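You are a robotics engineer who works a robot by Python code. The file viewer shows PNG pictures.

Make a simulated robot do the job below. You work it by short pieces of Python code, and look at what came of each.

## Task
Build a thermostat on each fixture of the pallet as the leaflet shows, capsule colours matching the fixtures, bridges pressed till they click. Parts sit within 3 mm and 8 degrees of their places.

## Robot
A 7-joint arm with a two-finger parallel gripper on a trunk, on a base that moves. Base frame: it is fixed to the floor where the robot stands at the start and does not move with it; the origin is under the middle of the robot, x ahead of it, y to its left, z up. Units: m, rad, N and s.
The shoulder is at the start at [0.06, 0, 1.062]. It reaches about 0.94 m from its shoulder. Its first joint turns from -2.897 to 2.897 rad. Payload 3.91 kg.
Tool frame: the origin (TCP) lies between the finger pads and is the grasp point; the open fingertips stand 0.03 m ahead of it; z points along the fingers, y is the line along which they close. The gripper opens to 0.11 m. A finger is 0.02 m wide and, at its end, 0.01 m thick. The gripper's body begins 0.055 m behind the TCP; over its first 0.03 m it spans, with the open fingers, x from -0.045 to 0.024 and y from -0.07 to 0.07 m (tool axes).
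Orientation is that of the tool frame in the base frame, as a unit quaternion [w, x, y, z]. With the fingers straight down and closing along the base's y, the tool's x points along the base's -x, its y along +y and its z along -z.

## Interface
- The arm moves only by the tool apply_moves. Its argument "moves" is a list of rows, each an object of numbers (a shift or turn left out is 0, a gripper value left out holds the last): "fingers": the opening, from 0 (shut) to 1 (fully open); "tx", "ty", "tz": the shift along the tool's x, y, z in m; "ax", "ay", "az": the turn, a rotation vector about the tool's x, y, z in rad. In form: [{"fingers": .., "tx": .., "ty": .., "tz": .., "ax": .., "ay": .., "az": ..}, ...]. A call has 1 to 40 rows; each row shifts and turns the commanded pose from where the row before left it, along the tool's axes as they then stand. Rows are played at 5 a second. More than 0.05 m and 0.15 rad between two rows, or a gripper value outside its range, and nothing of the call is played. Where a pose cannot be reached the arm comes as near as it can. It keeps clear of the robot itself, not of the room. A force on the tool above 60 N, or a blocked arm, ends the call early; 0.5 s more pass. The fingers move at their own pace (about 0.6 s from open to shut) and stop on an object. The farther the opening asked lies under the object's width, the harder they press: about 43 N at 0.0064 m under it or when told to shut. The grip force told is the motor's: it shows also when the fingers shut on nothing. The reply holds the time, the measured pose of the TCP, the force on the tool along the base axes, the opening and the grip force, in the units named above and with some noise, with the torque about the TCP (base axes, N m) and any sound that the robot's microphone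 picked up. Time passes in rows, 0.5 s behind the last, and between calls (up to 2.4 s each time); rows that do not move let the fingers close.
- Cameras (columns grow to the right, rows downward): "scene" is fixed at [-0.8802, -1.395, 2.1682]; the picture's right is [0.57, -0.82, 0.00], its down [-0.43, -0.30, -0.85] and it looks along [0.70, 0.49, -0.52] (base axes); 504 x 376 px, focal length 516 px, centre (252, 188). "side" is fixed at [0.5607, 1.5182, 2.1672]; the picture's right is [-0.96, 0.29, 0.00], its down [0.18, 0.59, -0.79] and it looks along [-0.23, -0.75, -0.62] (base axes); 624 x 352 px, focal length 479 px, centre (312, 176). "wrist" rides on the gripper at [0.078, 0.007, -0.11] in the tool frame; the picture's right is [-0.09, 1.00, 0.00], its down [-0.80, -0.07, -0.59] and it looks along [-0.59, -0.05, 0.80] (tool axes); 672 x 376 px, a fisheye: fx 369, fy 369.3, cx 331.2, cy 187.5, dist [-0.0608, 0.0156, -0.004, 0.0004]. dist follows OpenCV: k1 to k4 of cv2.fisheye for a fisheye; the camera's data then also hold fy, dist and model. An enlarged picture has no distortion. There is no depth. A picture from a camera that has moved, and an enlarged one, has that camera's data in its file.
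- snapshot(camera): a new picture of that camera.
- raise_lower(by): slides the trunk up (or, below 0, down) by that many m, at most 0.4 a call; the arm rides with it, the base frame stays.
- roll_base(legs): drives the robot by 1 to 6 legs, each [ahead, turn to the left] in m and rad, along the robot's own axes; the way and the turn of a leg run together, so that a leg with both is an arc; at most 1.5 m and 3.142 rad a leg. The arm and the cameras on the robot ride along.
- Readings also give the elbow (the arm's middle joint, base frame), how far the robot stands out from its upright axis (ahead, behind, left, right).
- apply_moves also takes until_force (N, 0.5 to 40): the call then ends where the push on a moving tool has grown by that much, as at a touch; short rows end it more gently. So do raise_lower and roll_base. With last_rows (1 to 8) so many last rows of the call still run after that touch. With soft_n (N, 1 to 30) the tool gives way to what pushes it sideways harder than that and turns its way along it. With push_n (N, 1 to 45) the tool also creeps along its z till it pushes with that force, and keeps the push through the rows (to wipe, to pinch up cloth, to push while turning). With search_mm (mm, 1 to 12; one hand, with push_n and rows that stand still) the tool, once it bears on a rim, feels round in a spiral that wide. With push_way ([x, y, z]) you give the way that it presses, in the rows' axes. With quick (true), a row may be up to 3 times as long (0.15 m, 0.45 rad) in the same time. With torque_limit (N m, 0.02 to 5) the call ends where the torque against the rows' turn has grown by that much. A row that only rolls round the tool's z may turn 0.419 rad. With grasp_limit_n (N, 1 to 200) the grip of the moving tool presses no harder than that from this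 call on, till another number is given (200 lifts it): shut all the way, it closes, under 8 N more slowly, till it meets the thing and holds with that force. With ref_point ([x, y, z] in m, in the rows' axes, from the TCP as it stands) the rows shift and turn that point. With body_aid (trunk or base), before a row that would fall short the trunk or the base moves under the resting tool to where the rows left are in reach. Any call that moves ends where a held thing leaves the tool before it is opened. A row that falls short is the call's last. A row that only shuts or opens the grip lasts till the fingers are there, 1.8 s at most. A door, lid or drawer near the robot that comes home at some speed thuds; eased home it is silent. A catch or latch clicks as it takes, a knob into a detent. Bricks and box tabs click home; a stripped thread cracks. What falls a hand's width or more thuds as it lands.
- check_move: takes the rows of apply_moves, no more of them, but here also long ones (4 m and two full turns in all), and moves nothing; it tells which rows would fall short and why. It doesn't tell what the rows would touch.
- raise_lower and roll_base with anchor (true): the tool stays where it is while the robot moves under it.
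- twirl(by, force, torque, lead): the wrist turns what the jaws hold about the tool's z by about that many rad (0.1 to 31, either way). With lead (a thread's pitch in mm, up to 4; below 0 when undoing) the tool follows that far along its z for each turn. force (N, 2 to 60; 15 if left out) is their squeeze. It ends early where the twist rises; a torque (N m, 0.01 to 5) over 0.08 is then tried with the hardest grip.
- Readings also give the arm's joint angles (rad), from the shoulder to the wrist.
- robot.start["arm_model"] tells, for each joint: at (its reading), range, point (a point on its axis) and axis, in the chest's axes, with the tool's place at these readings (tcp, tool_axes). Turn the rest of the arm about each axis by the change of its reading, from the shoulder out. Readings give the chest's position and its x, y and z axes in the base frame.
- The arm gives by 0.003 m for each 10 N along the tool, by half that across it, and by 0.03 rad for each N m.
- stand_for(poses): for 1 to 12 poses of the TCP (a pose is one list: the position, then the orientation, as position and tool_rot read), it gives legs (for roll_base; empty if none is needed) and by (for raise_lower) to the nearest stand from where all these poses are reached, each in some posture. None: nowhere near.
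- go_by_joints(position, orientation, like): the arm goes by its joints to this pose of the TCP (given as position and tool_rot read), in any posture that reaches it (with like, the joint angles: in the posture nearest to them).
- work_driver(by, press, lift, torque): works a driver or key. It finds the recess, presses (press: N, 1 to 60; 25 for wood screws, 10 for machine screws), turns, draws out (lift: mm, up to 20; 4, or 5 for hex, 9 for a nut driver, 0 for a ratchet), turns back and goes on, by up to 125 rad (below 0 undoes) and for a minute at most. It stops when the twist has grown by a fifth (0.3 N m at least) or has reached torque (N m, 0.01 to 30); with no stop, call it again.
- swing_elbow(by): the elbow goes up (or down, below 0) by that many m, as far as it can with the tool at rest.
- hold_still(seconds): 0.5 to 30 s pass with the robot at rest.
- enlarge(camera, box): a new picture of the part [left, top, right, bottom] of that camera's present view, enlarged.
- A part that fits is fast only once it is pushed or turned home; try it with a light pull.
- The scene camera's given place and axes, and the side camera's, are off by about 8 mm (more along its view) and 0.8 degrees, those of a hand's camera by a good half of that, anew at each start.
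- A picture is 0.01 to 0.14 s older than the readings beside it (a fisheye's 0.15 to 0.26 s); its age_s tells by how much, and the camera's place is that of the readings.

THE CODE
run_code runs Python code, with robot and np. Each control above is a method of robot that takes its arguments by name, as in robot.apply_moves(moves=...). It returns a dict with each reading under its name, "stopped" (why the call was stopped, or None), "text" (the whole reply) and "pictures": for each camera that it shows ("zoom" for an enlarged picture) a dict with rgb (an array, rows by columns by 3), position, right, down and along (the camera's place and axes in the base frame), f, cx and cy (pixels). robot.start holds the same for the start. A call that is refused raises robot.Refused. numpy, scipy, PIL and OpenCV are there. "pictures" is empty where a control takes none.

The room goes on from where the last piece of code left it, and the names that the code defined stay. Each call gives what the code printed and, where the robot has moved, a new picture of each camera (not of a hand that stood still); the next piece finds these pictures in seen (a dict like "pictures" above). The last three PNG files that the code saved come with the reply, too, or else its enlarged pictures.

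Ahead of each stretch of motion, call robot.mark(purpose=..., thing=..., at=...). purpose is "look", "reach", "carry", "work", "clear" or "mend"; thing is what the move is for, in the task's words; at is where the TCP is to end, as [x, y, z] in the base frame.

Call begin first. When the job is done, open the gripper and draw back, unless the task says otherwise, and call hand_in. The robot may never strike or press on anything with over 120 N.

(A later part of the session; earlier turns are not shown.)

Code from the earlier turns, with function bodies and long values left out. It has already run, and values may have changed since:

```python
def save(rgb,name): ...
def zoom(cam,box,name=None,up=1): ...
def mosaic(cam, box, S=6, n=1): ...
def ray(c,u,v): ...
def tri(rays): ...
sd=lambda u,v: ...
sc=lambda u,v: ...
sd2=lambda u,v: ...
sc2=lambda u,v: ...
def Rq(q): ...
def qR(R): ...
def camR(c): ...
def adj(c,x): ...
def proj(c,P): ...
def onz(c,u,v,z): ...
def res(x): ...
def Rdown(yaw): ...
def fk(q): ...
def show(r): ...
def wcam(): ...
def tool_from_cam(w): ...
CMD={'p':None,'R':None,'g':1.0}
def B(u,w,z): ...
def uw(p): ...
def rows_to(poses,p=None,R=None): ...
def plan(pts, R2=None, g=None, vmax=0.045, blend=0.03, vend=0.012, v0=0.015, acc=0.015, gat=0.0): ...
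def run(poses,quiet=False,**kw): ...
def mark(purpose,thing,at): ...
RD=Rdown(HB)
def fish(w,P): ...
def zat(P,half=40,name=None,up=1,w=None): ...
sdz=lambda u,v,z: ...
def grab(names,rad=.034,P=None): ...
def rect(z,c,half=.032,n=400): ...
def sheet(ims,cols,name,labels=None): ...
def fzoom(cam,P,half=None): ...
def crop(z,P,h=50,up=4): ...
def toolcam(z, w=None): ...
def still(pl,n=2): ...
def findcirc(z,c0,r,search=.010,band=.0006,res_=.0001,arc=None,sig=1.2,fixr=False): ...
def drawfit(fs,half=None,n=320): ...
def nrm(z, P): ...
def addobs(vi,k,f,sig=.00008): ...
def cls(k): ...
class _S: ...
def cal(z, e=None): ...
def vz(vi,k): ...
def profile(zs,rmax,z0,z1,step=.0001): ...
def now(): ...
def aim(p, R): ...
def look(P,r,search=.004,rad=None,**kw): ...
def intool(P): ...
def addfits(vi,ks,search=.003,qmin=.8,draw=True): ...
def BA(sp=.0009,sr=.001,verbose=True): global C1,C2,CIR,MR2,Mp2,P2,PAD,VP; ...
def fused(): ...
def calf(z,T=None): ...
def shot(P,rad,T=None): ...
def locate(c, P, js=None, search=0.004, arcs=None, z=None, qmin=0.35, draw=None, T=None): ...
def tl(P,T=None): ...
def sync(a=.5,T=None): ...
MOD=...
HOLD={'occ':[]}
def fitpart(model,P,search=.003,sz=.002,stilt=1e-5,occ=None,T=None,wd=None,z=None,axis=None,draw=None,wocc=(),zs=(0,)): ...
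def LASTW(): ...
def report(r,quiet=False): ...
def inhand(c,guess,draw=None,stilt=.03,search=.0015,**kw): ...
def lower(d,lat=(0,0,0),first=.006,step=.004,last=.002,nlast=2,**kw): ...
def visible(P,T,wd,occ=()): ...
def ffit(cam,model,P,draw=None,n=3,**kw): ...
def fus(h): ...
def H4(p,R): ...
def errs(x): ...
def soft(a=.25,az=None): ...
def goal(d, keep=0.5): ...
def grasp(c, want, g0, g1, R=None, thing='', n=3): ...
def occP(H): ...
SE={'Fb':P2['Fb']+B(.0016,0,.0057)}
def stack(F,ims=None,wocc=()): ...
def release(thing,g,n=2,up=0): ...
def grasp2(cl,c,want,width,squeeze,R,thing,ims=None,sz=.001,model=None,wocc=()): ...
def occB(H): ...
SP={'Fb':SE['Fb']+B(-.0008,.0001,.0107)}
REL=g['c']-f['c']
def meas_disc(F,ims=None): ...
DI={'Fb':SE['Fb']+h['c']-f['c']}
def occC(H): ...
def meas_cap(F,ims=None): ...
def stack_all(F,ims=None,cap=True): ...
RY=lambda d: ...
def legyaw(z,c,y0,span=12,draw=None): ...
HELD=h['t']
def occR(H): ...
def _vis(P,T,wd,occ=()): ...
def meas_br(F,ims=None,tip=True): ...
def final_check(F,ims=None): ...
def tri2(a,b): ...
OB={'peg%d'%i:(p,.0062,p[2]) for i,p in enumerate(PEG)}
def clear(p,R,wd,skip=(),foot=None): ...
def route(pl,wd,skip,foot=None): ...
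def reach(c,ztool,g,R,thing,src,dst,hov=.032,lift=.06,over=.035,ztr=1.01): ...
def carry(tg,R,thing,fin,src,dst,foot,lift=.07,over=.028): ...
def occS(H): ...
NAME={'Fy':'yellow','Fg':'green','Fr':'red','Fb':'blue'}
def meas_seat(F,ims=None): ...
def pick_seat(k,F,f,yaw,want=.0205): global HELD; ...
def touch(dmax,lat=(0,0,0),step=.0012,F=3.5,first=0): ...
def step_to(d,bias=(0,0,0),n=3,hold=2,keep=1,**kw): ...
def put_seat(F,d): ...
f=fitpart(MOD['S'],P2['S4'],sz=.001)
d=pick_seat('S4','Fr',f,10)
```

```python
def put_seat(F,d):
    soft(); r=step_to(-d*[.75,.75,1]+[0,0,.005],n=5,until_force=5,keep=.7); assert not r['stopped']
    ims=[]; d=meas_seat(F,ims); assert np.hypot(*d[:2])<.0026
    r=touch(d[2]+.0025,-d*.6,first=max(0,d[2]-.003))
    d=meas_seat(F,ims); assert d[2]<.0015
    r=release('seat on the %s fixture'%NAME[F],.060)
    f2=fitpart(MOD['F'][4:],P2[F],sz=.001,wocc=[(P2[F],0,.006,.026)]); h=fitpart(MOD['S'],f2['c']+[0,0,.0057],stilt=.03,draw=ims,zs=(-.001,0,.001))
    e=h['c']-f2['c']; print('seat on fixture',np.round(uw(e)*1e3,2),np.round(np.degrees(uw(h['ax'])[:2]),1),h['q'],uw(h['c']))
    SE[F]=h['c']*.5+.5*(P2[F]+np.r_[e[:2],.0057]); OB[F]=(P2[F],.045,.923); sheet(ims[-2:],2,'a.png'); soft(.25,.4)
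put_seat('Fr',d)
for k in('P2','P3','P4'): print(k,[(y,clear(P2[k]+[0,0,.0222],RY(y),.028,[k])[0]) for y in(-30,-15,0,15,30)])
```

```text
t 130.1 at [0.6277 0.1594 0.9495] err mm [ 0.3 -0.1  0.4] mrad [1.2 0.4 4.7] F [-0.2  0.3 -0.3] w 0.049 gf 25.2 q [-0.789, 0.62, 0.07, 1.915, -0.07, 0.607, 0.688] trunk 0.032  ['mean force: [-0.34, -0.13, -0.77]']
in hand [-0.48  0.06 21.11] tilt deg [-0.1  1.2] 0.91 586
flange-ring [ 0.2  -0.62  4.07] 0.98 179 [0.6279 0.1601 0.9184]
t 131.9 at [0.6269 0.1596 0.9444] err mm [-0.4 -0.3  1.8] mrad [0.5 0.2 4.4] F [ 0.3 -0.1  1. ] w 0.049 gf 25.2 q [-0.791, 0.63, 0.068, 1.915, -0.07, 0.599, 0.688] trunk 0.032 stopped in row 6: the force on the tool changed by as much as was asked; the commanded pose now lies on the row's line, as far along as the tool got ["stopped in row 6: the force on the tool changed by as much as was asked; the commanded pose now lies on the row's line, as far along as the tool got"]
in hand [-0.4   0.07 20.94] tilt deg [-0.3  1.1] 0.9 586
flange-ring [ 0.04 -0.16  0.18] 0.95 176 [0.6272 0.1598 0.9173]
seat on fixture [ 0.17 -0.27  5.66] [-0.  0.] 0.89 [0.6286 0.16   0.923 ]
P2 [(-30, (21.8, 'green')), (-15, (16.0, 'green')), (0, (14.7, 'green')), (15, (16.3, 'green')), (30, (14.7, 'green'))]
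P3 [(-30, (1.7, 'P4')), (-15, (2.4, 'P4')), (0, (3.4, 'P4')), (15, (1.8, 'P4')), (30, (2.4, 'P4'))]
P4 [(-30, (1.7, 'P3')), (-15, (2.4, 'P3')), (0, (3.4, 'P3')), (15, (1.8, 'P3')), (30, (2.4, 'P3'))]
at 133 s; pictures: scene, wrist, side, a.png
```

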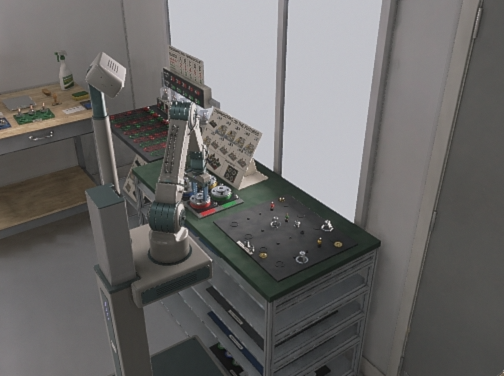

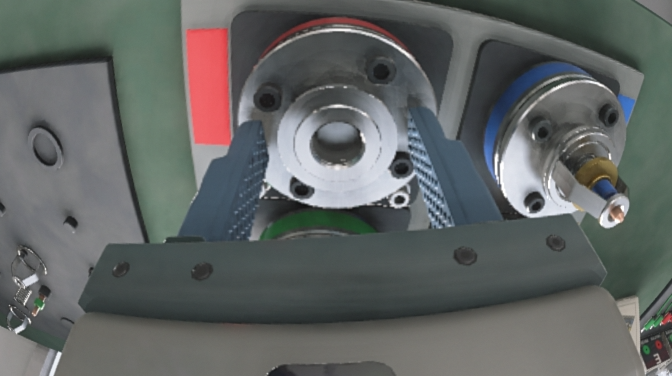

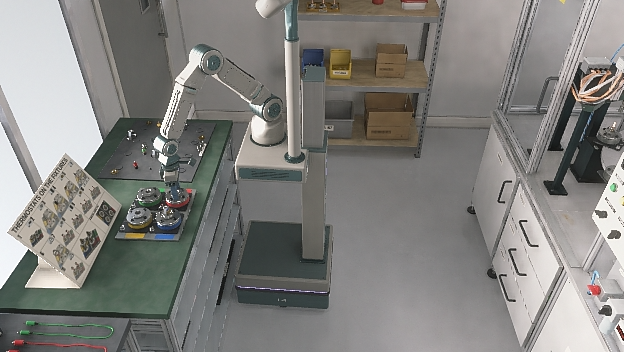

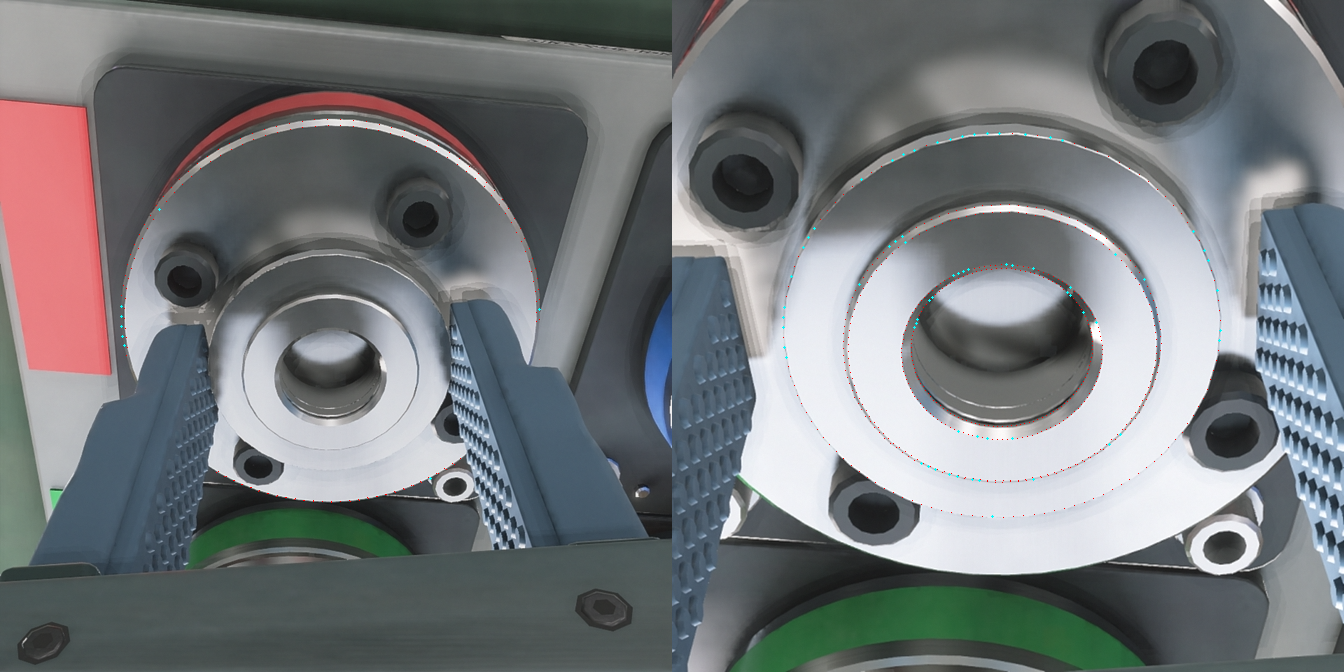

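```python
def grasp2(cl,c,want,width,squeeze,R,thing,ims=None,sz=.001,model=None,wocc=()):
    soft(); grasp(c,want,None,None,R,thing)
    f=fitpart(model or MOD[cl],c,sz=sz,occ=[],draw=ims,wocc=wocc); e=tl(f['c'])-want; print('before closing',np.round(e*1e3,2),f['q'])
    assert np.abs(e).max()<.004 and f['q']>.45
    k=np.array([.4,.75,.6]); p=CMD['p']+CMD['R']@(e*k); R=CMD['R']
    r=run([(p,R,(width+.006)/.11),(p,R,(width-squeeze)/.11)]+[(p,R,None)]*2)
    return (tl(f['c'])*.5+.5*(want+e*(1-k)))*[1,0,1]
def meas_spring(F,ims=None):
    h=inhand('P',HELD,ims,stilt=1e-5,search=.0012,sz=.0005); f=fitpart(MOD['S'],SE[F],draw=ims,zs=(-.001,0,.001),sz=.001)
    d=h['c']-[0,0,.026]-f['c']; print('foot-seat',np.round(uw(d)*1e3,2),f['q'],f['n']); return d
def pick_spring(k,F,src,g0=.032):
    global HELD
    th_='spring for the %s fixture'%NAME[F]
    r=reach(P2[k],.022,g0,RD,th_,src,k,hov=.026,ztr=1.0)
    f=fitpart(MOD['P'],P2[k],sz=.0004); print(uw(f['c']),f['q'],uw(f['c']-P2[k])*1e3); assert f['q']>.55 and np.linalg.norm(f['c']-P2[k])<.003
    ims=[]; g=grasp2('P',f['c'],np.array([0,0,.0218]),.0194,.006,RD,th_,ims,sz=.0004)
    h=inhand('P',g,ims,stilt=1e-5,search=.002,sz=.0005); HELD=h['t']; assert h['q']>.55
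    HOLD['occ']=occP(HELD); OB.pop(k); soft()
    tg=SE[F]+[0,0,.026+.010]-RD@HELD
    r=carry(tg,RD,th_,tg-[0,0,.0255],k,F,(.048,.01))
    d=meas_spring(F,ims); sheet(ims[2:],2,'a.png'); return d
d=pick_spring('P2','Fy','Fr')
```

```text
route clearance (18.5, 'green')
t 136.6 at [ 0.8895 -0.223   0.9398] err mm [ 1.  -0.6  0.6] mrad [2.9 2.  4.8] F [-0.4  0.4  1.1] w 0.0317 gf 0.2 q [0.019, 0.859, -0.003, 1.452, 0.007, 0.834, -0.066] trunk 0.032  ['mean force: [0.07, -0.09, -0.05]']
[ 0.8888 -0.2221  0.8913] 0.89 [0.2839 0.3419 0.0678]
t 137.8 at [ 0.8877 -0.2217  0.9137] err mm [-0.7  0.1  0.8] mrad [2.4 0.8 4.3] F [-0.1 -0.9 -0.8] w 0.0317 gf 0.1 q [0.017, 0.899, -0.003, 1.459, 0.007, 0.785, -0.065] trunk 0.032  ['mean force: [-0.33, 0.32, -0.2]']
before closing [-0.69 -1.53  0.8 ] 0.9
t 138.8 at [ 0.8886 -0.2231  0.9135] err mm [-0.  -0.1  1.1] mrad [ 2.5  1.8 -5.1] F [ 0.3 -0.2  0.3] w 0.0182 gf 33.6 q [0.019, 0.901, -0.005, 1.456, 0.009, 0.787, -0.059] trunk 0.032  ['mean force: [-0.16, -0.07, 0.1]']
in hand [-0.66 -0.02 21.91] tilt deg [0.1 0.1] 0.91 328
route clearance (20.2, 'green')
t 143.1 at [0.7405 0.29   0.9814] err mm [-0.8  1.4  0.5] mrad [ 2.7  1.8 -6.3] F [-0.9 -0.7  0.6] w 0.0182 gf 33.8 q [-0.846, 0.946, 0.017, 1.133, -0.012, 1.063, 0.833] trunk 0.032  ['mean force: [-0.2, 0.14, 0.01]']
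in hand [-0.73  0.   21.99] tilt deg [0.1 0.2] 0.81 329
foot-seat [-0.78  2.4  11.38] 0.88 304
at 143 s; pictures: scene, wrist, side, a.png
```

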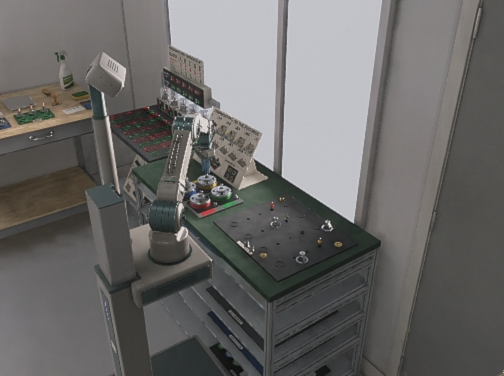

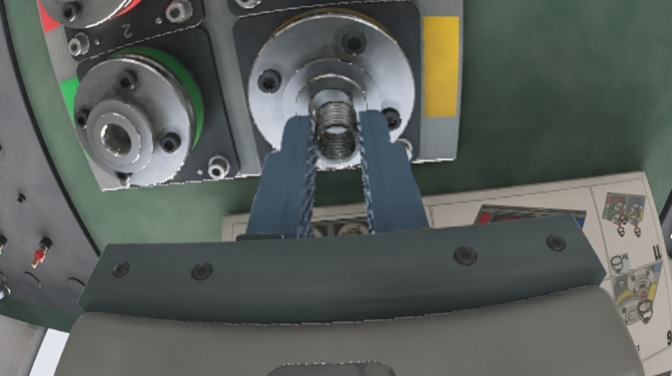

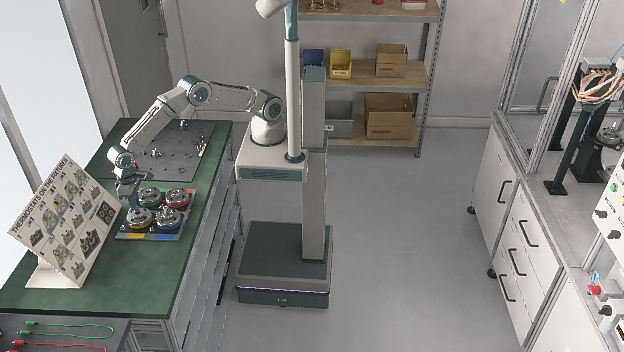

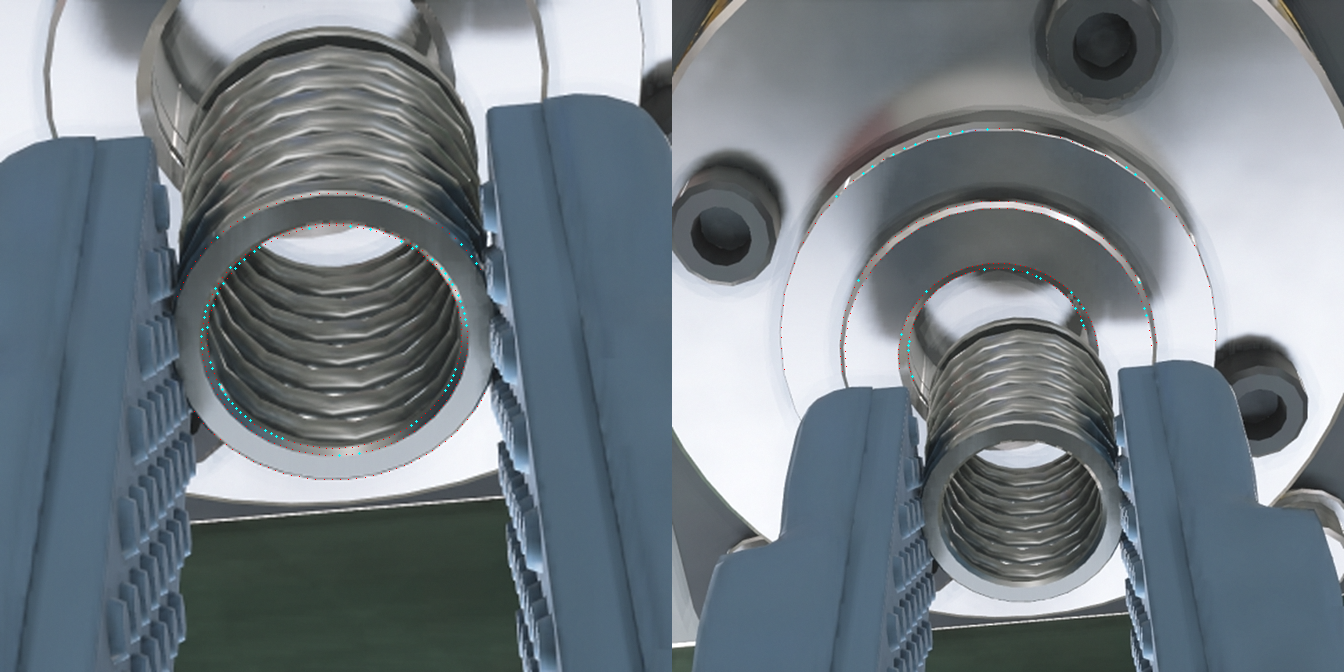

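```python
def put_spring(F,d):
    soft(); r=step_to(-d*[.8,.8,1]+[0,0,.0025],n=3,until_force=4,keep=.8); assert not r['stopped']
    ims=[]; d=meas_spring(F,ims); assert np.hypot(*d[:2])<.0019
    p0=CMD['p']+np.r_[-d[:2]*.65,0]; R=CMD['R']
    r=run([(p0-[0,0,d[2]+a],R,None) for a in(-.0005,.002,.0055,.009,.012,.0135,.0147,.0159,.0171,.0183)],until_force=3.5)
    CMD['p'][2]=fused()[0][2]-.0012
    d=meas_spring(F,ims); assert d[2]<-.0135
    r=release('spring on the %s fixture'%NAME[F],.028)
    f,f2=stack(F,None,wocc=[(SE[F],0,.011,.0098)]); h=fitpart(MOD['P'],f['c']+[0,0,.0107],sz=.001,zs=(-.001,0,.001),draw=ims); e=h['c']-f['c']; print('spring-seat',np.round(uw(e)*1e3,2),h['q'])
    SE[F]=(SE[F]+f['c'])/2; SP[F]=SE[F]+np.r_[e[:2],.0107]; OB[F]=(P2[F],.025,.934); sheet(ims[-2:],2,'a.png'); soft(.25,.4)
put_spring('Fy',d)
```

```text
t 144.3 at [0.7418 0.2872 0.9728] err mm [ 0.2 -0.   0.7] mrad [ 2.1  2.1 -4.3] F [-1.2  0.4  0.2] w 0.0182 gf 33.8 q [-0.843, 0.955, 0.017, 1.143, -0.012, 1.044, 0.829] trunk 0.032  ['mean force: [0.37, -0.23, -0.55]']
in hand [-0.81 -0.01 22.12] tilt deg [0.1 0.1] 0.8 329
foot-seat [ 0.15 -0.41  2.78] 0.88 266
t 147.0 at [0.7406 0.2879 0.9555] err mm [-0.9  0.4  4.4] mrad [ 1.3  1.2 -3.9] F [-0.7 -0.6  0.2] w 0.0182 gf 33.9 q [-0.845, 0.977, 0.017, 1.152, -0.014, 1.012, 0.831] trunk 0.032 stopped in row 10: the force on the tool changed by as much as was asked; the commanded pose now lies on the row's line, as far along as the tool got ["stopped in row 10: the force on the tool changed by as much as was asked; the commanded pose now lies on the row's line, as far along as the tool got"]
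in hand [-0.41 -0.01 21.48] tilt deg [0.1 0.1] 0.82 329
foot-seat [ -0.77  -0.12 -14.98] 0.96 219
seat [0.7417 0.2874 0.9238] 0.82 299 seat-fixture [-0.13 -0.82  5.54] 0.99
spring-seat [-0.71 -0.7  10.88] 0.84
at 148 s; pictures: scene, wrist, side, a.png
```

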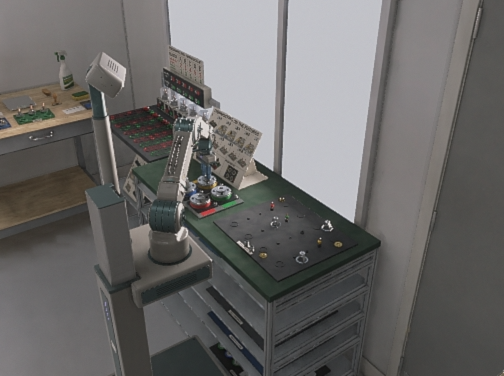

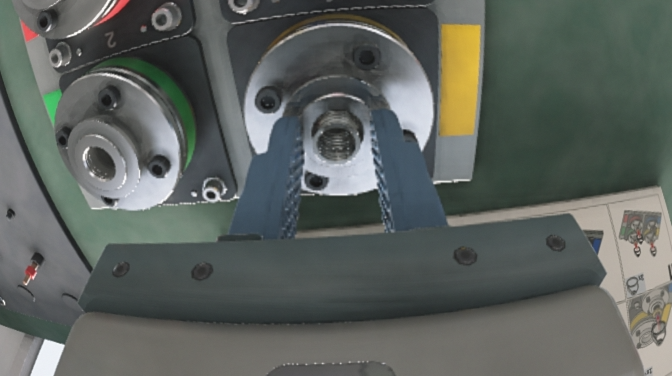

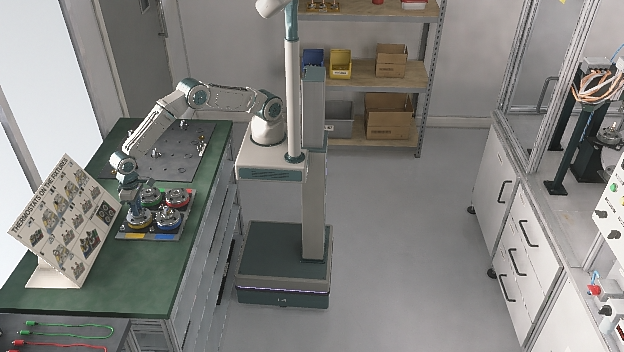

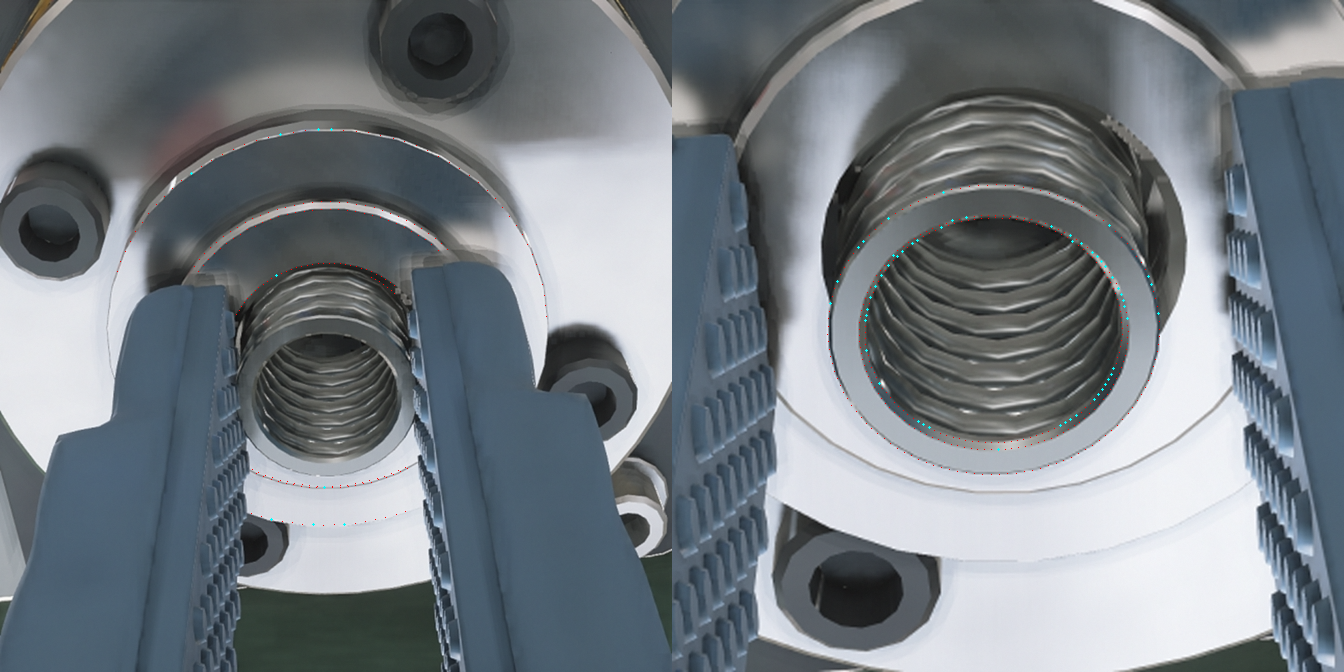

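```python
d=pick_spring('P3','Fg','Fy',.0278)
```

```text
route clearance (17.8, 'P4')
t 152.0 at [ 0.6261 -0.2127  0.9387] err mm [-0.2  0.4 -0.5] mrad [2.  2.2 3.3] F [-1.2 -0.1 -0.6] w 0.0283 gf 0.1 q [0.003, 0.417, -0.038, 2.409, 0.054, 0.319, -0.127] trunk 0.032  ['mean force: [-0.12, 0.05, -0.14]']
[ 0.6252 -0.2137  0.8917] 0.8 [-1.0416 -0.5282  0.4582]
t 153.1 at [ 0.6257 -0.2139  0.9142] err mm [ 0.4 -0.1  0.6] mrad [1.8 0.9 3.5] F [0.7 0.6 0.5] w 0.0283 gf 0.1 q [0.016, 0.49, -0.028, 2.41, 0.059, 0.243, -0.136] trunk 0.032  ['mean force: [-0.05, -0.2, -0.23]']
before closing [-0.94 -0.27  1.51] 0.85
t 154.2 at [ 0.625  -0.2137  0.9128] err mm [-0.6  0.4  0. ] mrad [1.3 2.5 4.7] F [-0.4  0.7 -0.6] w 0.0184 gf 33.1 q [0.016, 0.496, -0.026, 2.41, 0.059, 0.239, -0.136] trunk 0.032  ['mean force: [-0.2, -0.03, -0.09]']
in hand [-0.79 -0.01 21.82] tilt deg [0.1 0.1] 0.84 331
route clearance (7.4, 'P4')
t 157.9 at [0.742  0.1608 0.9813] err mm [-0.2  0.4  0.4] mrad [1.2 3.2 4. ] F [-0.8 -0.1  0.1] w 0.0184 gf 33.5 q [-0.679, 0.731, 0.028, 1.566, -0.021, 0.846, 0.675] trunk 0.032  ['mean force: [0.22, -0.03, -0.26]']
in hand [-0.8  -0.02 21.78] tilt deg [0.2 0.1] 0.81 330
foot-seat [-0.17  0.75 10.7 ] 0.86 313
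at 158 s; pictures: scene, wrist, side, a.png
```

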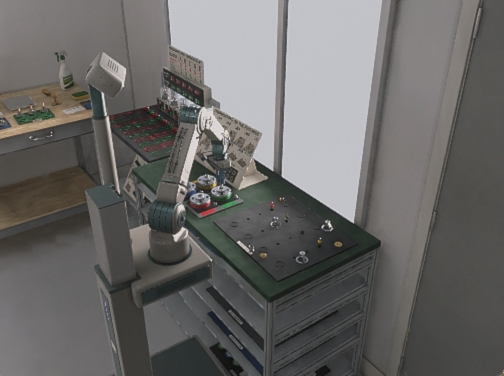

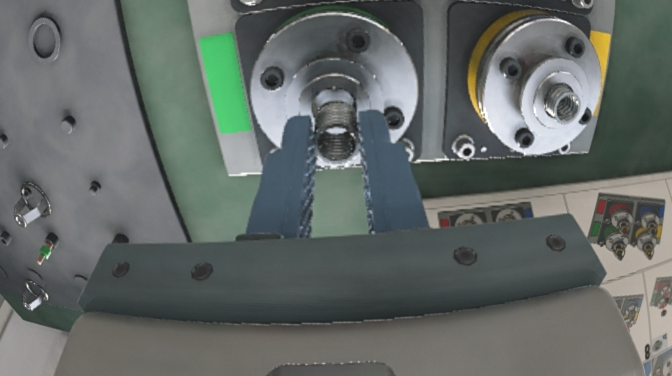

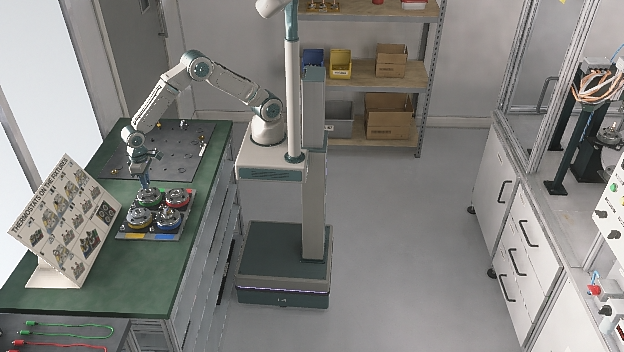

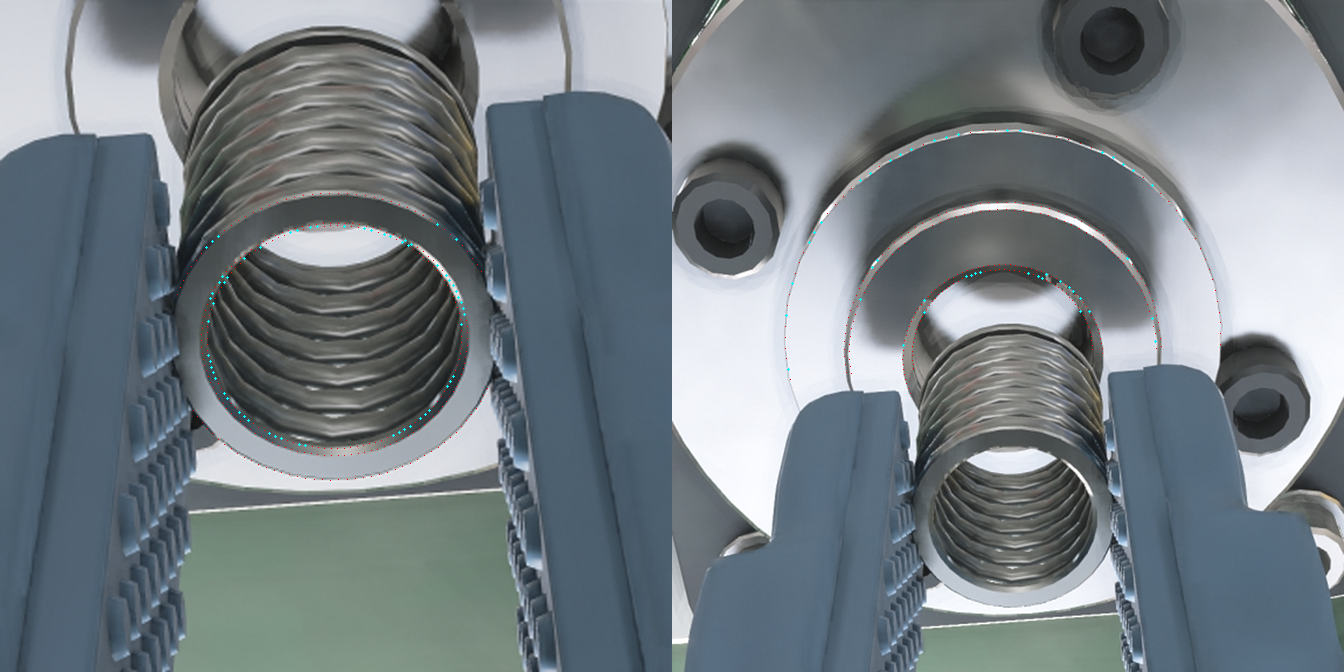

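```python
put_spring('Fg',d)
d=pick_spring('P4','Fr','Fg')
```

```text
t 159.1 at [0.7423 0.1605 0.9725] err mm [ 0.1  0.6 -0.3] mrad [0.9 3.4 3.3] F [-0.1 -0.3  0.2] w 0.0184 gf 34.0 q [-0.677, 0.744, 0.028, 1.571, -0.023, 0.829, 0.674] trunk 0.032  ['mean force: [0.02, -0.03, -0.24]']
in hand [-0.81  0.   21.82] tilt deg [0.2 0.1] 0.81 330
foot-seat [0.37 0.06 2.25] 0.83 264
t 161.9 at [0.7429 0.1599 0.9546] err mm [ 0.9 -0.   2.4] mrad [0.5 2.2 4. ] F [0.2 0.4 0.9] w 0.0184 gf 34.2 q [-0.677, 0.773, 0.028, 1.574, -0.023, 0.796, 0.672] trunk 0.032 stopped in row 10: the force on the tool changed by as much as was asked; the commanded pose now lies on the row's line, as far along as the tool got ["stopped in row 10: the force on the tool changed by as much as was asked; the commanded pose now lies on the row's line, as far along as the tool got"]
in hand [-0.5  -0.01 21.31] tilt deg [0.2 0. ] 0.84 330
foot-seat [  0.34  -0.25 -15.1 ] 0.87 257
seat [0.7427 0.16   0.9228] 0.83 318 seat-fixture [ 1.1  -0.09  5.54] 0.96
spring-seat [ 0.36 -0.32 10.67] 0.87
route clearance (30.2, 'B3')
t 166.4 at [ 0.6247 -0.2513  0.9398] err mm [-0.3  0.1  0.5] mrad [2.3 1.6 4.4] F [-0.5  0.   0. ] w 0.0323 gf 0.1 q [0.12, 0.419, -0.035, 2.398, 0.049, 0.328, -0.239] trunk 0.032  ['mean force: [0.15, 0.02, -0.34]']
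[ 0.6243 -0.2517  0.8906] 0.83 [-0.6844 -0.3758 -0.6685]
t 167.6 at [ 0.624  -0.2526  0.9135] err mm [-0.4 -0.8  1.4] mrad [ 1.6  0.4 -4.2] F [-0.5  0.8 -0.1] w 0.0323 gf 0.2 q [0.131, 0.497, -0.026, 2.398, 0.058, 0.248, -0.243] trunk 0.032  ['mean force: [0.09, 0.31, 0.0]']
before closing [-0.99  0.73  1.02] 0.85
t 169.2 at [ 0.6235 -0.2522  0.9122] err mm [-1.3 -1.   0.7] mrad [ 1.4  2.1 -3.9] F [0.4 0.9 0.6] w 0.0184 gf 25.9 q [0.129, 0.499, -0.026, 2.4, 0.058, 0.244, -0.241] trunk 0.032  ['mean force: [-0.38, 0.13, 0.32]']
in hand [-0.37  0.02 21.85] tilt deg [0.1 0.1] 0.82 330
route clearance (24.1, 'B3')
t 172.9 at [0.6291 0.1612 0.982 ] err mm [1.2 1.4 1.3] mrad [ 2.2  0.7 -4.9] F [ 1.2 -0.7  0. ] w 0.0184 gf 25.6 q [-0.773, 0.56, 0.087, 1.899, -0.07, 0.684, 0.871] trunk 0.032  ['mean force: [-0.46, 0.09, -0.04]']
in hand [-0.44  0.03 21.86] tilt deg [0.  0.1] 0.77 331
foot-seat [ 0.93  0.97 11.29] 0.88 335
at 173 s; pictures: scene, wrist, side, a.png
```

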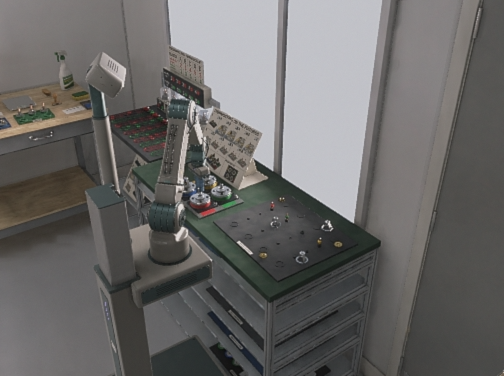

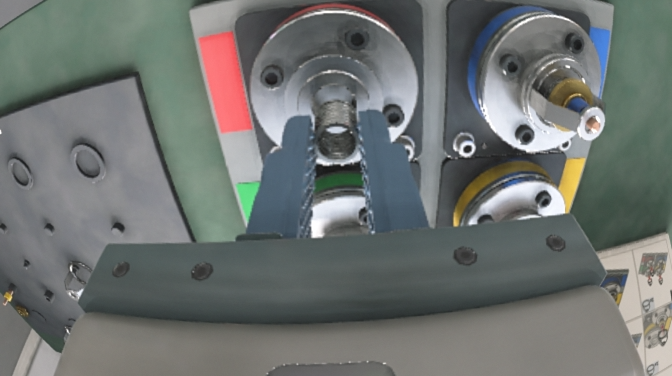

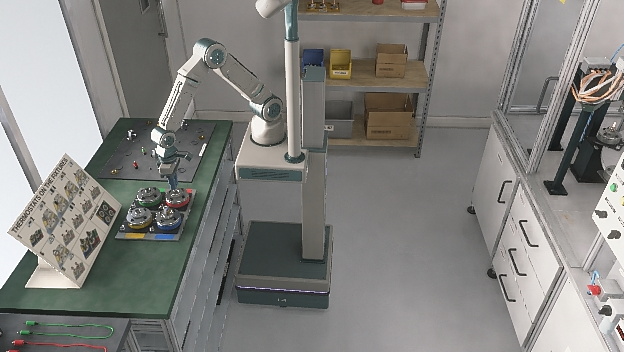

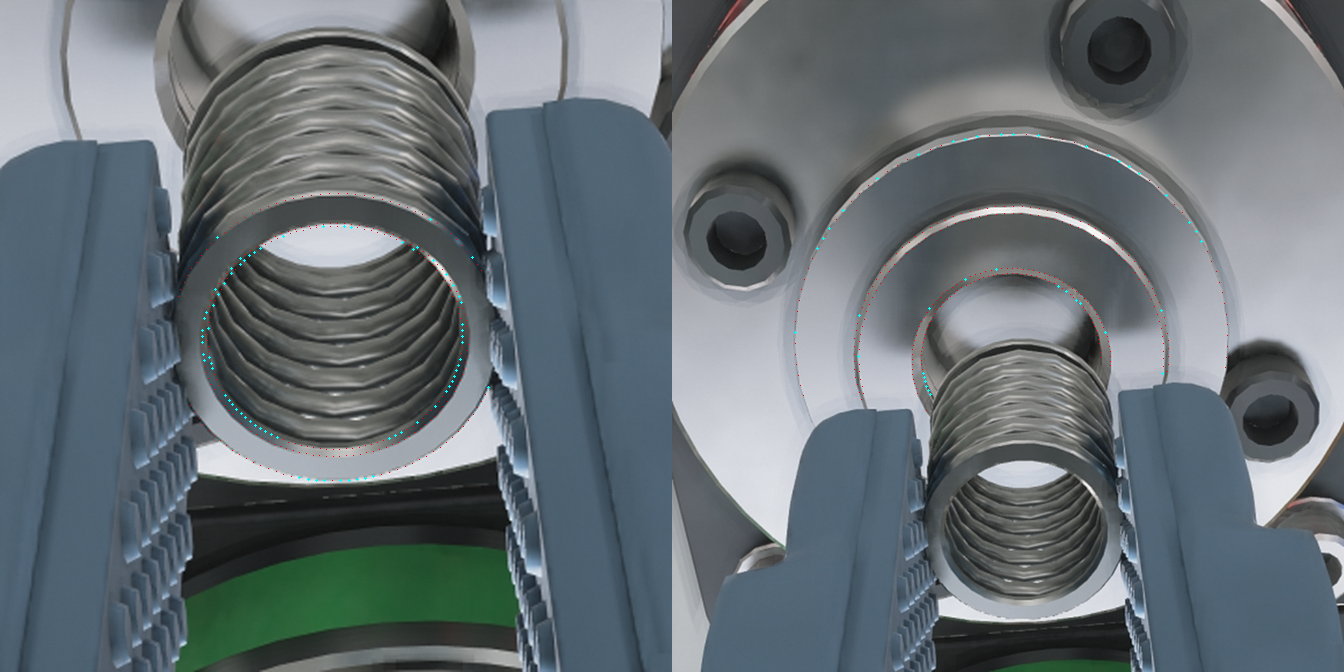

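```python
put_spring('Fr',d)
def meas_disc(F,ims=None,first=False):
    global REL
    h=inhand('B',HELD,ims); f=fitpart(MOD['S'],SE[F],draw=ims,zs=(-.001,0,.001),sz=.001,wocc=[(SP[F],-.011,0,.0098)])
    if first:
        REL=SP[F]-SE[F]; g=fitpart(MOD['P'],f['c']+REL,sz=.0002,search=.0012)
        if g and g['q']>.55: print('spring-seat',np.round(uw(g['c']-f['c'])*1e3,2),'was',np.round(uw(REL)*1e3,2),g['q'],g['n']); REL=(REL+g['c']-f['c'])/2
    d=h['c']-h['ax']*.0138-(f['c']+REL); print('foot-spring',np.round(uw(d)*1e3,2),f['q'],f['n']); return d
def pick_disc(k,F,src):
    global HELD
    th_='brass disc for the %s fixture'%NAME[F]; print(clear(P2[k]+[0,0,.0205],RD,.044,[k]))
    r=reach(P2[k],.0205,.044,RD,th_,src,k,hov=.030,ztr=1.0)
    f=fitpart(MOD['B'],P2[k],sz=.001); print(uw(f['c']),f['q'],uw(f['c']-P2[k])*1e3); assert f['q']>.55 and np.linalg.norm(f['c']-P2[k])<.003
    ims=[]; g=grasp2('B',f['c'],np.array([0,0,.0205]),.031,.006,RD,th_,ims)
    h=inhand('B',g,ims); HELD=h['t']; assert h['q']>.55 and np.abs(h['tax'][:2]).max()<.08
    HOLD['occ']=occB(HELD); OB.pop(k); soft()
    tg=SP[F]+[0,0,.0138+.015]-RD@HELD
    r=carry(tg,RD,th_,tg-[0,0,.022],k,F,(.035,.016))
    d=meas_disc(F,ims,True); sheet(ims[2:],2,'a.png'); return d
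d=pick_disc('B1','Fy','Fr')
```

```text
t 174.1 at [0.6289 0.1595 0.9725] err mm [ 1.2 -0.1  0.3] mrad [ 1.6  0.8 -3.9] F [-0.5 -0.4  0. ] w 0.0184 gf 25.8 q [-0.775, 0.576, 0.084, 1.906, -0.072, 0.661, 0.871] trunk 0.032  ['mean force: [-0.05, 0.15, -0.04]']
in hand [-0.45  0.03 21.89] tilt deg [0.1 0.1] 0.79 331
foot-seat [ 0.65 -0.01  2.39] 0.91 284
t 176.7 at [0.6273 0.1591 0.9554] err mm [ 0.  -0.6  3.9] mrad [ 1.6 -0.3 -4. ] F [0.1 0.3 0.8] w 0.0184 gf 25.9 q [-0.78, 0.607, 0.08, 1.916, -0.075, 0.62, 0.876] trunk 0.032 stopped in row 10: the force on the tool changed by as much as was asked; the commanded pose now lies on the row's line, as far along as the tool got ["stopped in row 10: the force on the tool changed by as much as was asked; the commanded pose now lies on the row's line, as far along as the tool got"]
in hand [-0.39  0.   21.73] tilt deg [-0.   0.1] 0.84 331
foot-seat [ -0.47  -0.26 -15.28] 0.92 226
seat [0.6278 0.1593 0.9233] 0.85 291 seat-fixture [-0.34 -0.69  5.43] 0.97
spring-seat [-0.81 -0.31 11.01] 0.82
[(67.9, 'red'), (127.1, 'green')]
route clearance (39.4, 'Fg')
t 180.9 at [ 0.9617 -0.0217  0.9292] err mm [-0.4 -0.5 -0.3] mrad [ 1.7  1.  -3.8] F [-0.2 -0.2  0.1] w 0.0442 gf 0.1 q [-0.258, 1.131, 0.054, 0.916, -0.052, 1.096, 0.272] trunk 0.032  ['mean force: [-0.09, 0.2, -0.19]']
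[ 0.9609 -0.0218  0.88  ] 0.96 [-1.1041 -0.5871  1.0252]
t 182.3 at [ 0.9602 -0.0218  0.901 ] err mm [-0.9 -0.2  0.4] mrad [ 2.   0.9 -3.8] F [-0.3 -0.1 -0.1] w 0.0442 gf 0.0 q [-0.26, 1.168, 0.052, 0.922, -0.052, 1.054, 0.274] trunk 0.032  ['mean force: [-0.23, 0.23, 0.18]']
before closing [-0.67 -0.62  1.41] 0.91
t 183.9 at [ 0.9609 -0.0219  0.9011] err mm [-0.5  0.2  1.4] mrad [-0.1  0.5 -2.2] F [-0.3  0.4  0.3] w 0.0296 gf 25.8 q [-0.26, 1.171, 0.051, 0.916, -0.054, 1.056, 0.274] trunk 0.032  ['mean force: [-0.44, -0.13, 0.48]']
in hand [ 0.45 -0.17 20.67] tilt deg [ 0.2 -1.8] 0.91 576
route clearance (39.0, 'Fg')
t 187.6 at [0.7414 0.2863 0.9842] err mm [-0.1 -1.2  0.6] mrad [-0.   0.1 -4. ] F [-1.3  0.3 -0.1] w 0.0296 gf 26.4 q [-0.824, 0.939, 0.054, 1.141, -0.051, 1.063, 0.848] trunk 0.032  ['mean force: [0.23, -0.18, -0.31]']
in hand [ 0.22 -0.18 21.15] tilt deg [-0.  -1.8] 0.86 574
spring-seat [-0.4  -0.82 10.69] was [-0.71 -0.7  10.7 ] 0.74 91
foot-spring [-0.    0.94 15.63] 0.86 279
at 188 s; pictures: scene, wrist, side, a.png
```

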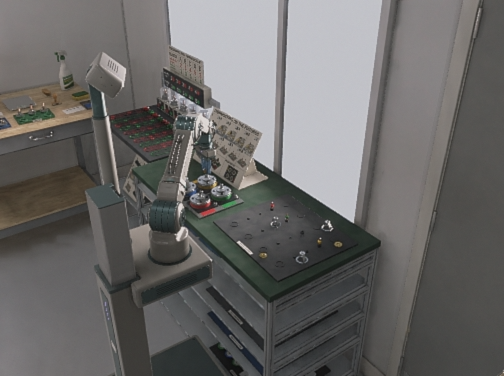

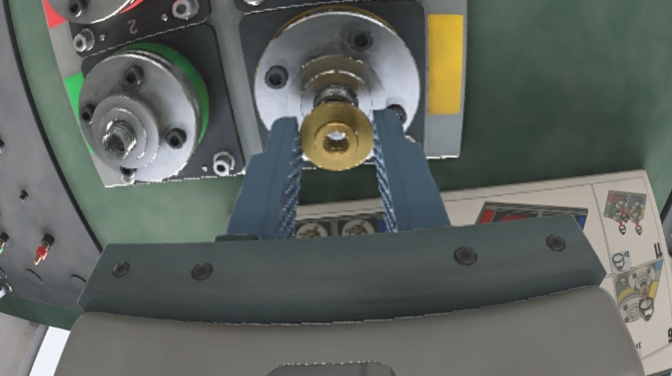

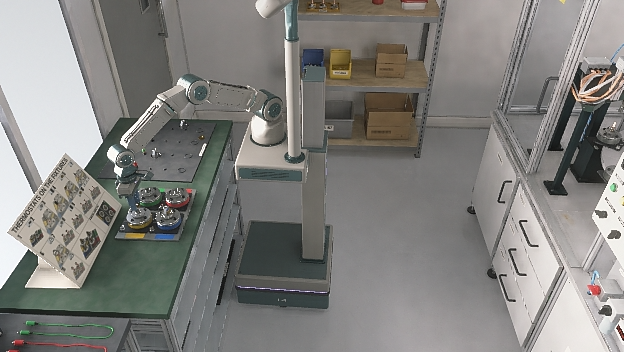

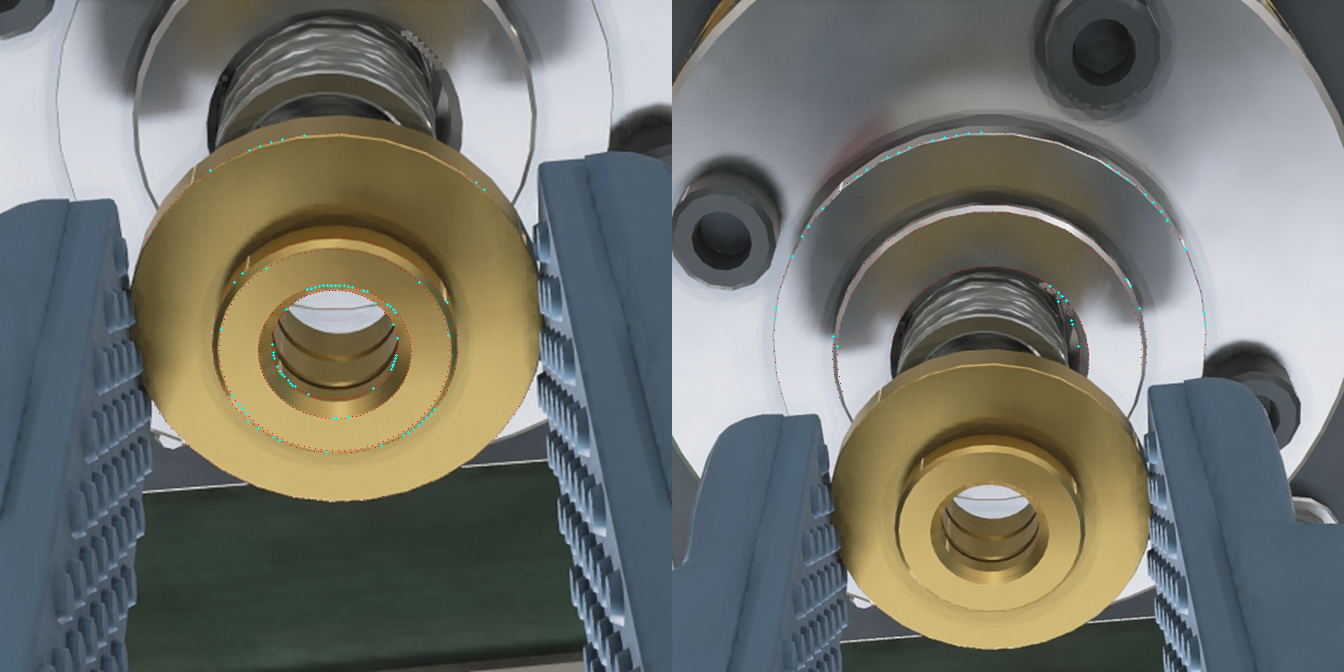

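```python
def put_disc(F,d):
    soft(); r=step_to(-d*[.8,.8,1]+[0,0,.003],n=4,until_force=4,keep=.85); assert not r['stopped']
    ims=[]; d=meas_disc(F,ims); assert np.hypot(*d[:2])<.0018
    p0=CMD['p']+np.r_[-d[:2]*.65,0]; R=CMD['R']; c_=np.r_[-REL[:2]*.7,0]
    r=run([(p0+c_*k-[0,0,d[2]+a],R,None) for a,k in((-.0005,0),(.0015,0),(.0035,.5),(.005,1),(.0062,1),(.0074,1),(.0086,1),(.0098,1))],until_force=3.5)
    CMD['p'][2]=fused()[0][2]-.0012
    d=meas_disc(F,ims); assert d[2]<-.0048
    r=release('brass disc on the %s fixture'%NAME[F],.040)
    f,f2=stack(F,None,wocc=[(SP[F],-.011,0,.0098),(SP[F],0,.0035,.0156)]); h=fitpart(MOD['B'],f['c']+[0,0,.018],stilt=.03,zs=(-.001,0,.001),draw=ims); e=h['c']-f['c']
    print('disc-seat',np.round(uw(e)*1e3,2),np.round(np.degrees(uw(h['ax'])[:2]),1),h['q'])
    SE[F]=(SE[F]+f['c'])/2; DI[F]=SE[F]+np.r_[e[:2],.018]; OB[F]=(P2[F],.025,.941); sheet(ims[-2:],2,'a.png'); soft(.25,.4)
put_disc('Fy',d)
```

```text
t 189.0 at [0.7409 0.2872 0.9713] err mm [-0.6  0.9  0.2] mrad [-0.3 -1.5 -1.9] F [-0.9  0.6 -0.1] w 0.0296 gf 26.4 q [-0.826, 0.955, 0.052, 1.148, -0.051, 1.038, 0.848] trunk 0.032  ['mean force: [0.05, -0.12, 0.16]']
in hand [ 0.16 -0.21 21.28] tilt deg [-0.1 -1.8] 0.87 575
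foot-spring [-0.31  0.43  1.98] 0.84 220
t 191.2 at [0.7418 0.2872 0.9622] err mm [-0.2  0.7  2.9] mrad [-0.2 -0.9 -2.2] F [-0.4  0.5  1.2] w 0.0296 gf 25.6 q [-0.826, 0.969, 0.052, 1.148, -0.051, 1.025, 0.848] trunk 0.032 stopped in row 8: the force on the tool changed by as much as was asked; the commanded pose now lies on the row's line, as far along as the tool got ["stopped in row 8: the force on the tool changed by as much as was asked; the commanded pose now lies on the row's line, as far along as the tool got"]
in hand [ 0.22 -0.2  21.13] tilt deg [-0.2 -1.9] 0.87 575
foot-spring [ 0.15  0.75 -6.31] 0.9 145
seat [0.7419 0.2874 0.9228] 0.86 196 seat-fixture [ 0.03 -0.84  5.18] 0.98
disc-seat [-0.39 -0.13 17.9 ] [0.  0.1] 0.88
at 192 s; pictures: scene, wrist, side, a.png
```

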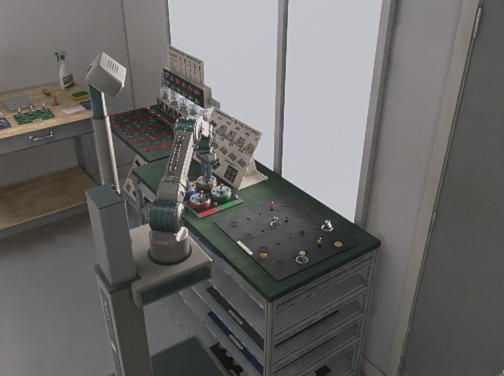

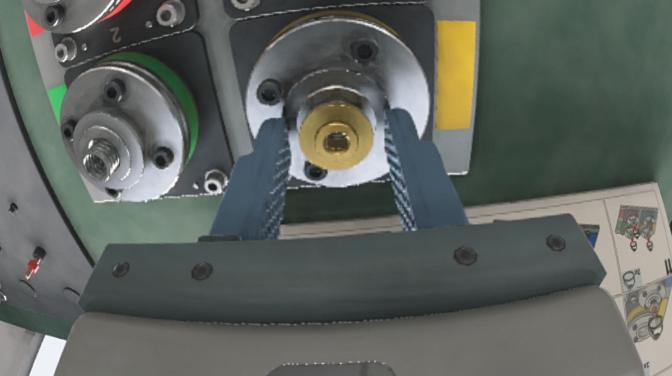

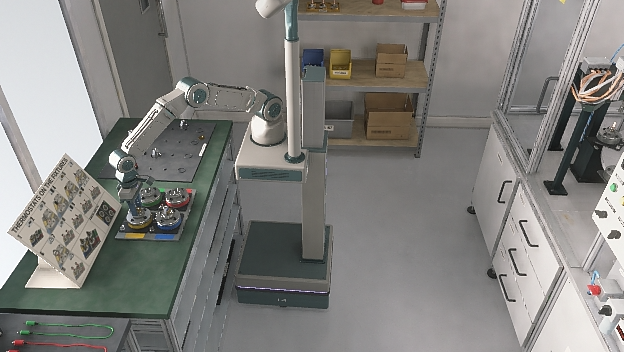

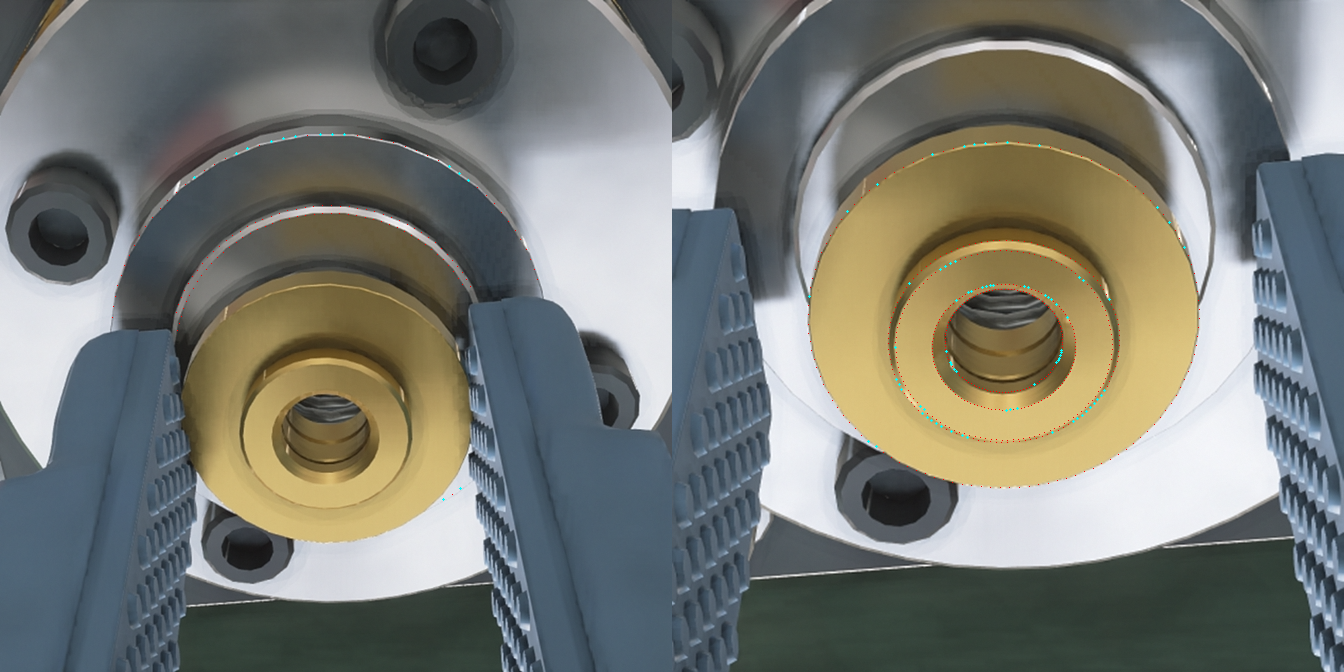

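```python
d=pick_disc('B4','Fg','Fy')
```

```text
[(49.1, 'yellow'), (66.0, 'R3')]
route clearance (47.0, 'yellow')
t 197.1 at [ 0.9349 -0.4324  0.9303] err mm [-1.4 -0.8  0.8] mrad [ 0.1 -2.1 -3.7] F [ 0.7 -0.1 -0.8] w 0.0441 gf 0.1 q [0.335, 1.115, 0.019, 0.944, -0.017, 1.08, -0.351] trunk 0.032  ['mean force: [-0.11, 0.24, 0.23]']
[ 0.936  -0.4319  0.8801] 0.92 [-0.3275 -0.2698  1.073 ]
t 198.4 at [ 0.9364 -0.4319  0.9006] err mm [-0.1 -0.3  0.3] mrad [ 2.3 -1.5 -3.7] F [-1.2 -0.2  0.6] w 0.0441 gf 0.2 q [0.333, 1.166, 0.019, 0.929, -0.017, 1.047, -0.349] trunk 0.032  ['mean force: [-0.28, 0.17, 0.29]']
before closing [0.64 0.13 1.05] 0.94
t 200.0 at [ 0.9364 -0.4319  0.9004] err mm [ 0.1 -0.4  0.8] mrad [ 2.7 -1.9  4.3] F [-0.1 -0.3  1.6] w 0.0296 gf 25.7 q [0.335, 1.166, 0.021, 0.929, -0.019, 1.047, -0.358] trunk 0.032  ['mean force: [-0.48, -0.12, 0.18]']
in hand [ 0.36 -0.13 20.74] tilt deg [-0.5 -1.5] 0.94 574
route clearance (46.6, 'yellow')
t 204.7 at [0.7439 0.1589 0.9849] err mm [ 0.4 -1.1  1.7] mrad [ 2.9 -1.9  4.7] F [-0.4 -0.8 -0.5] w 0.0296 gf 25.9 q [-0.66, 0.724, 0.051, 1.566, -0.044, 0.85, 0.686] trunk 0.032  ['mean force: [0.05, 0.23, -0.34]']
in hand [-0.06 -0.17 21.5 ] tilt deg [-0.2 -1.5] 0.84 575
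spring-seat [ 0.44 -0.31 10.7 ] was [ 0.36 -0.32 10.7 ] 0.87 117
foot-spring [ 1.05 -0.65 15.57] 0.84 327
at 205 s; pictures: scene, wrist, side, a.png
```

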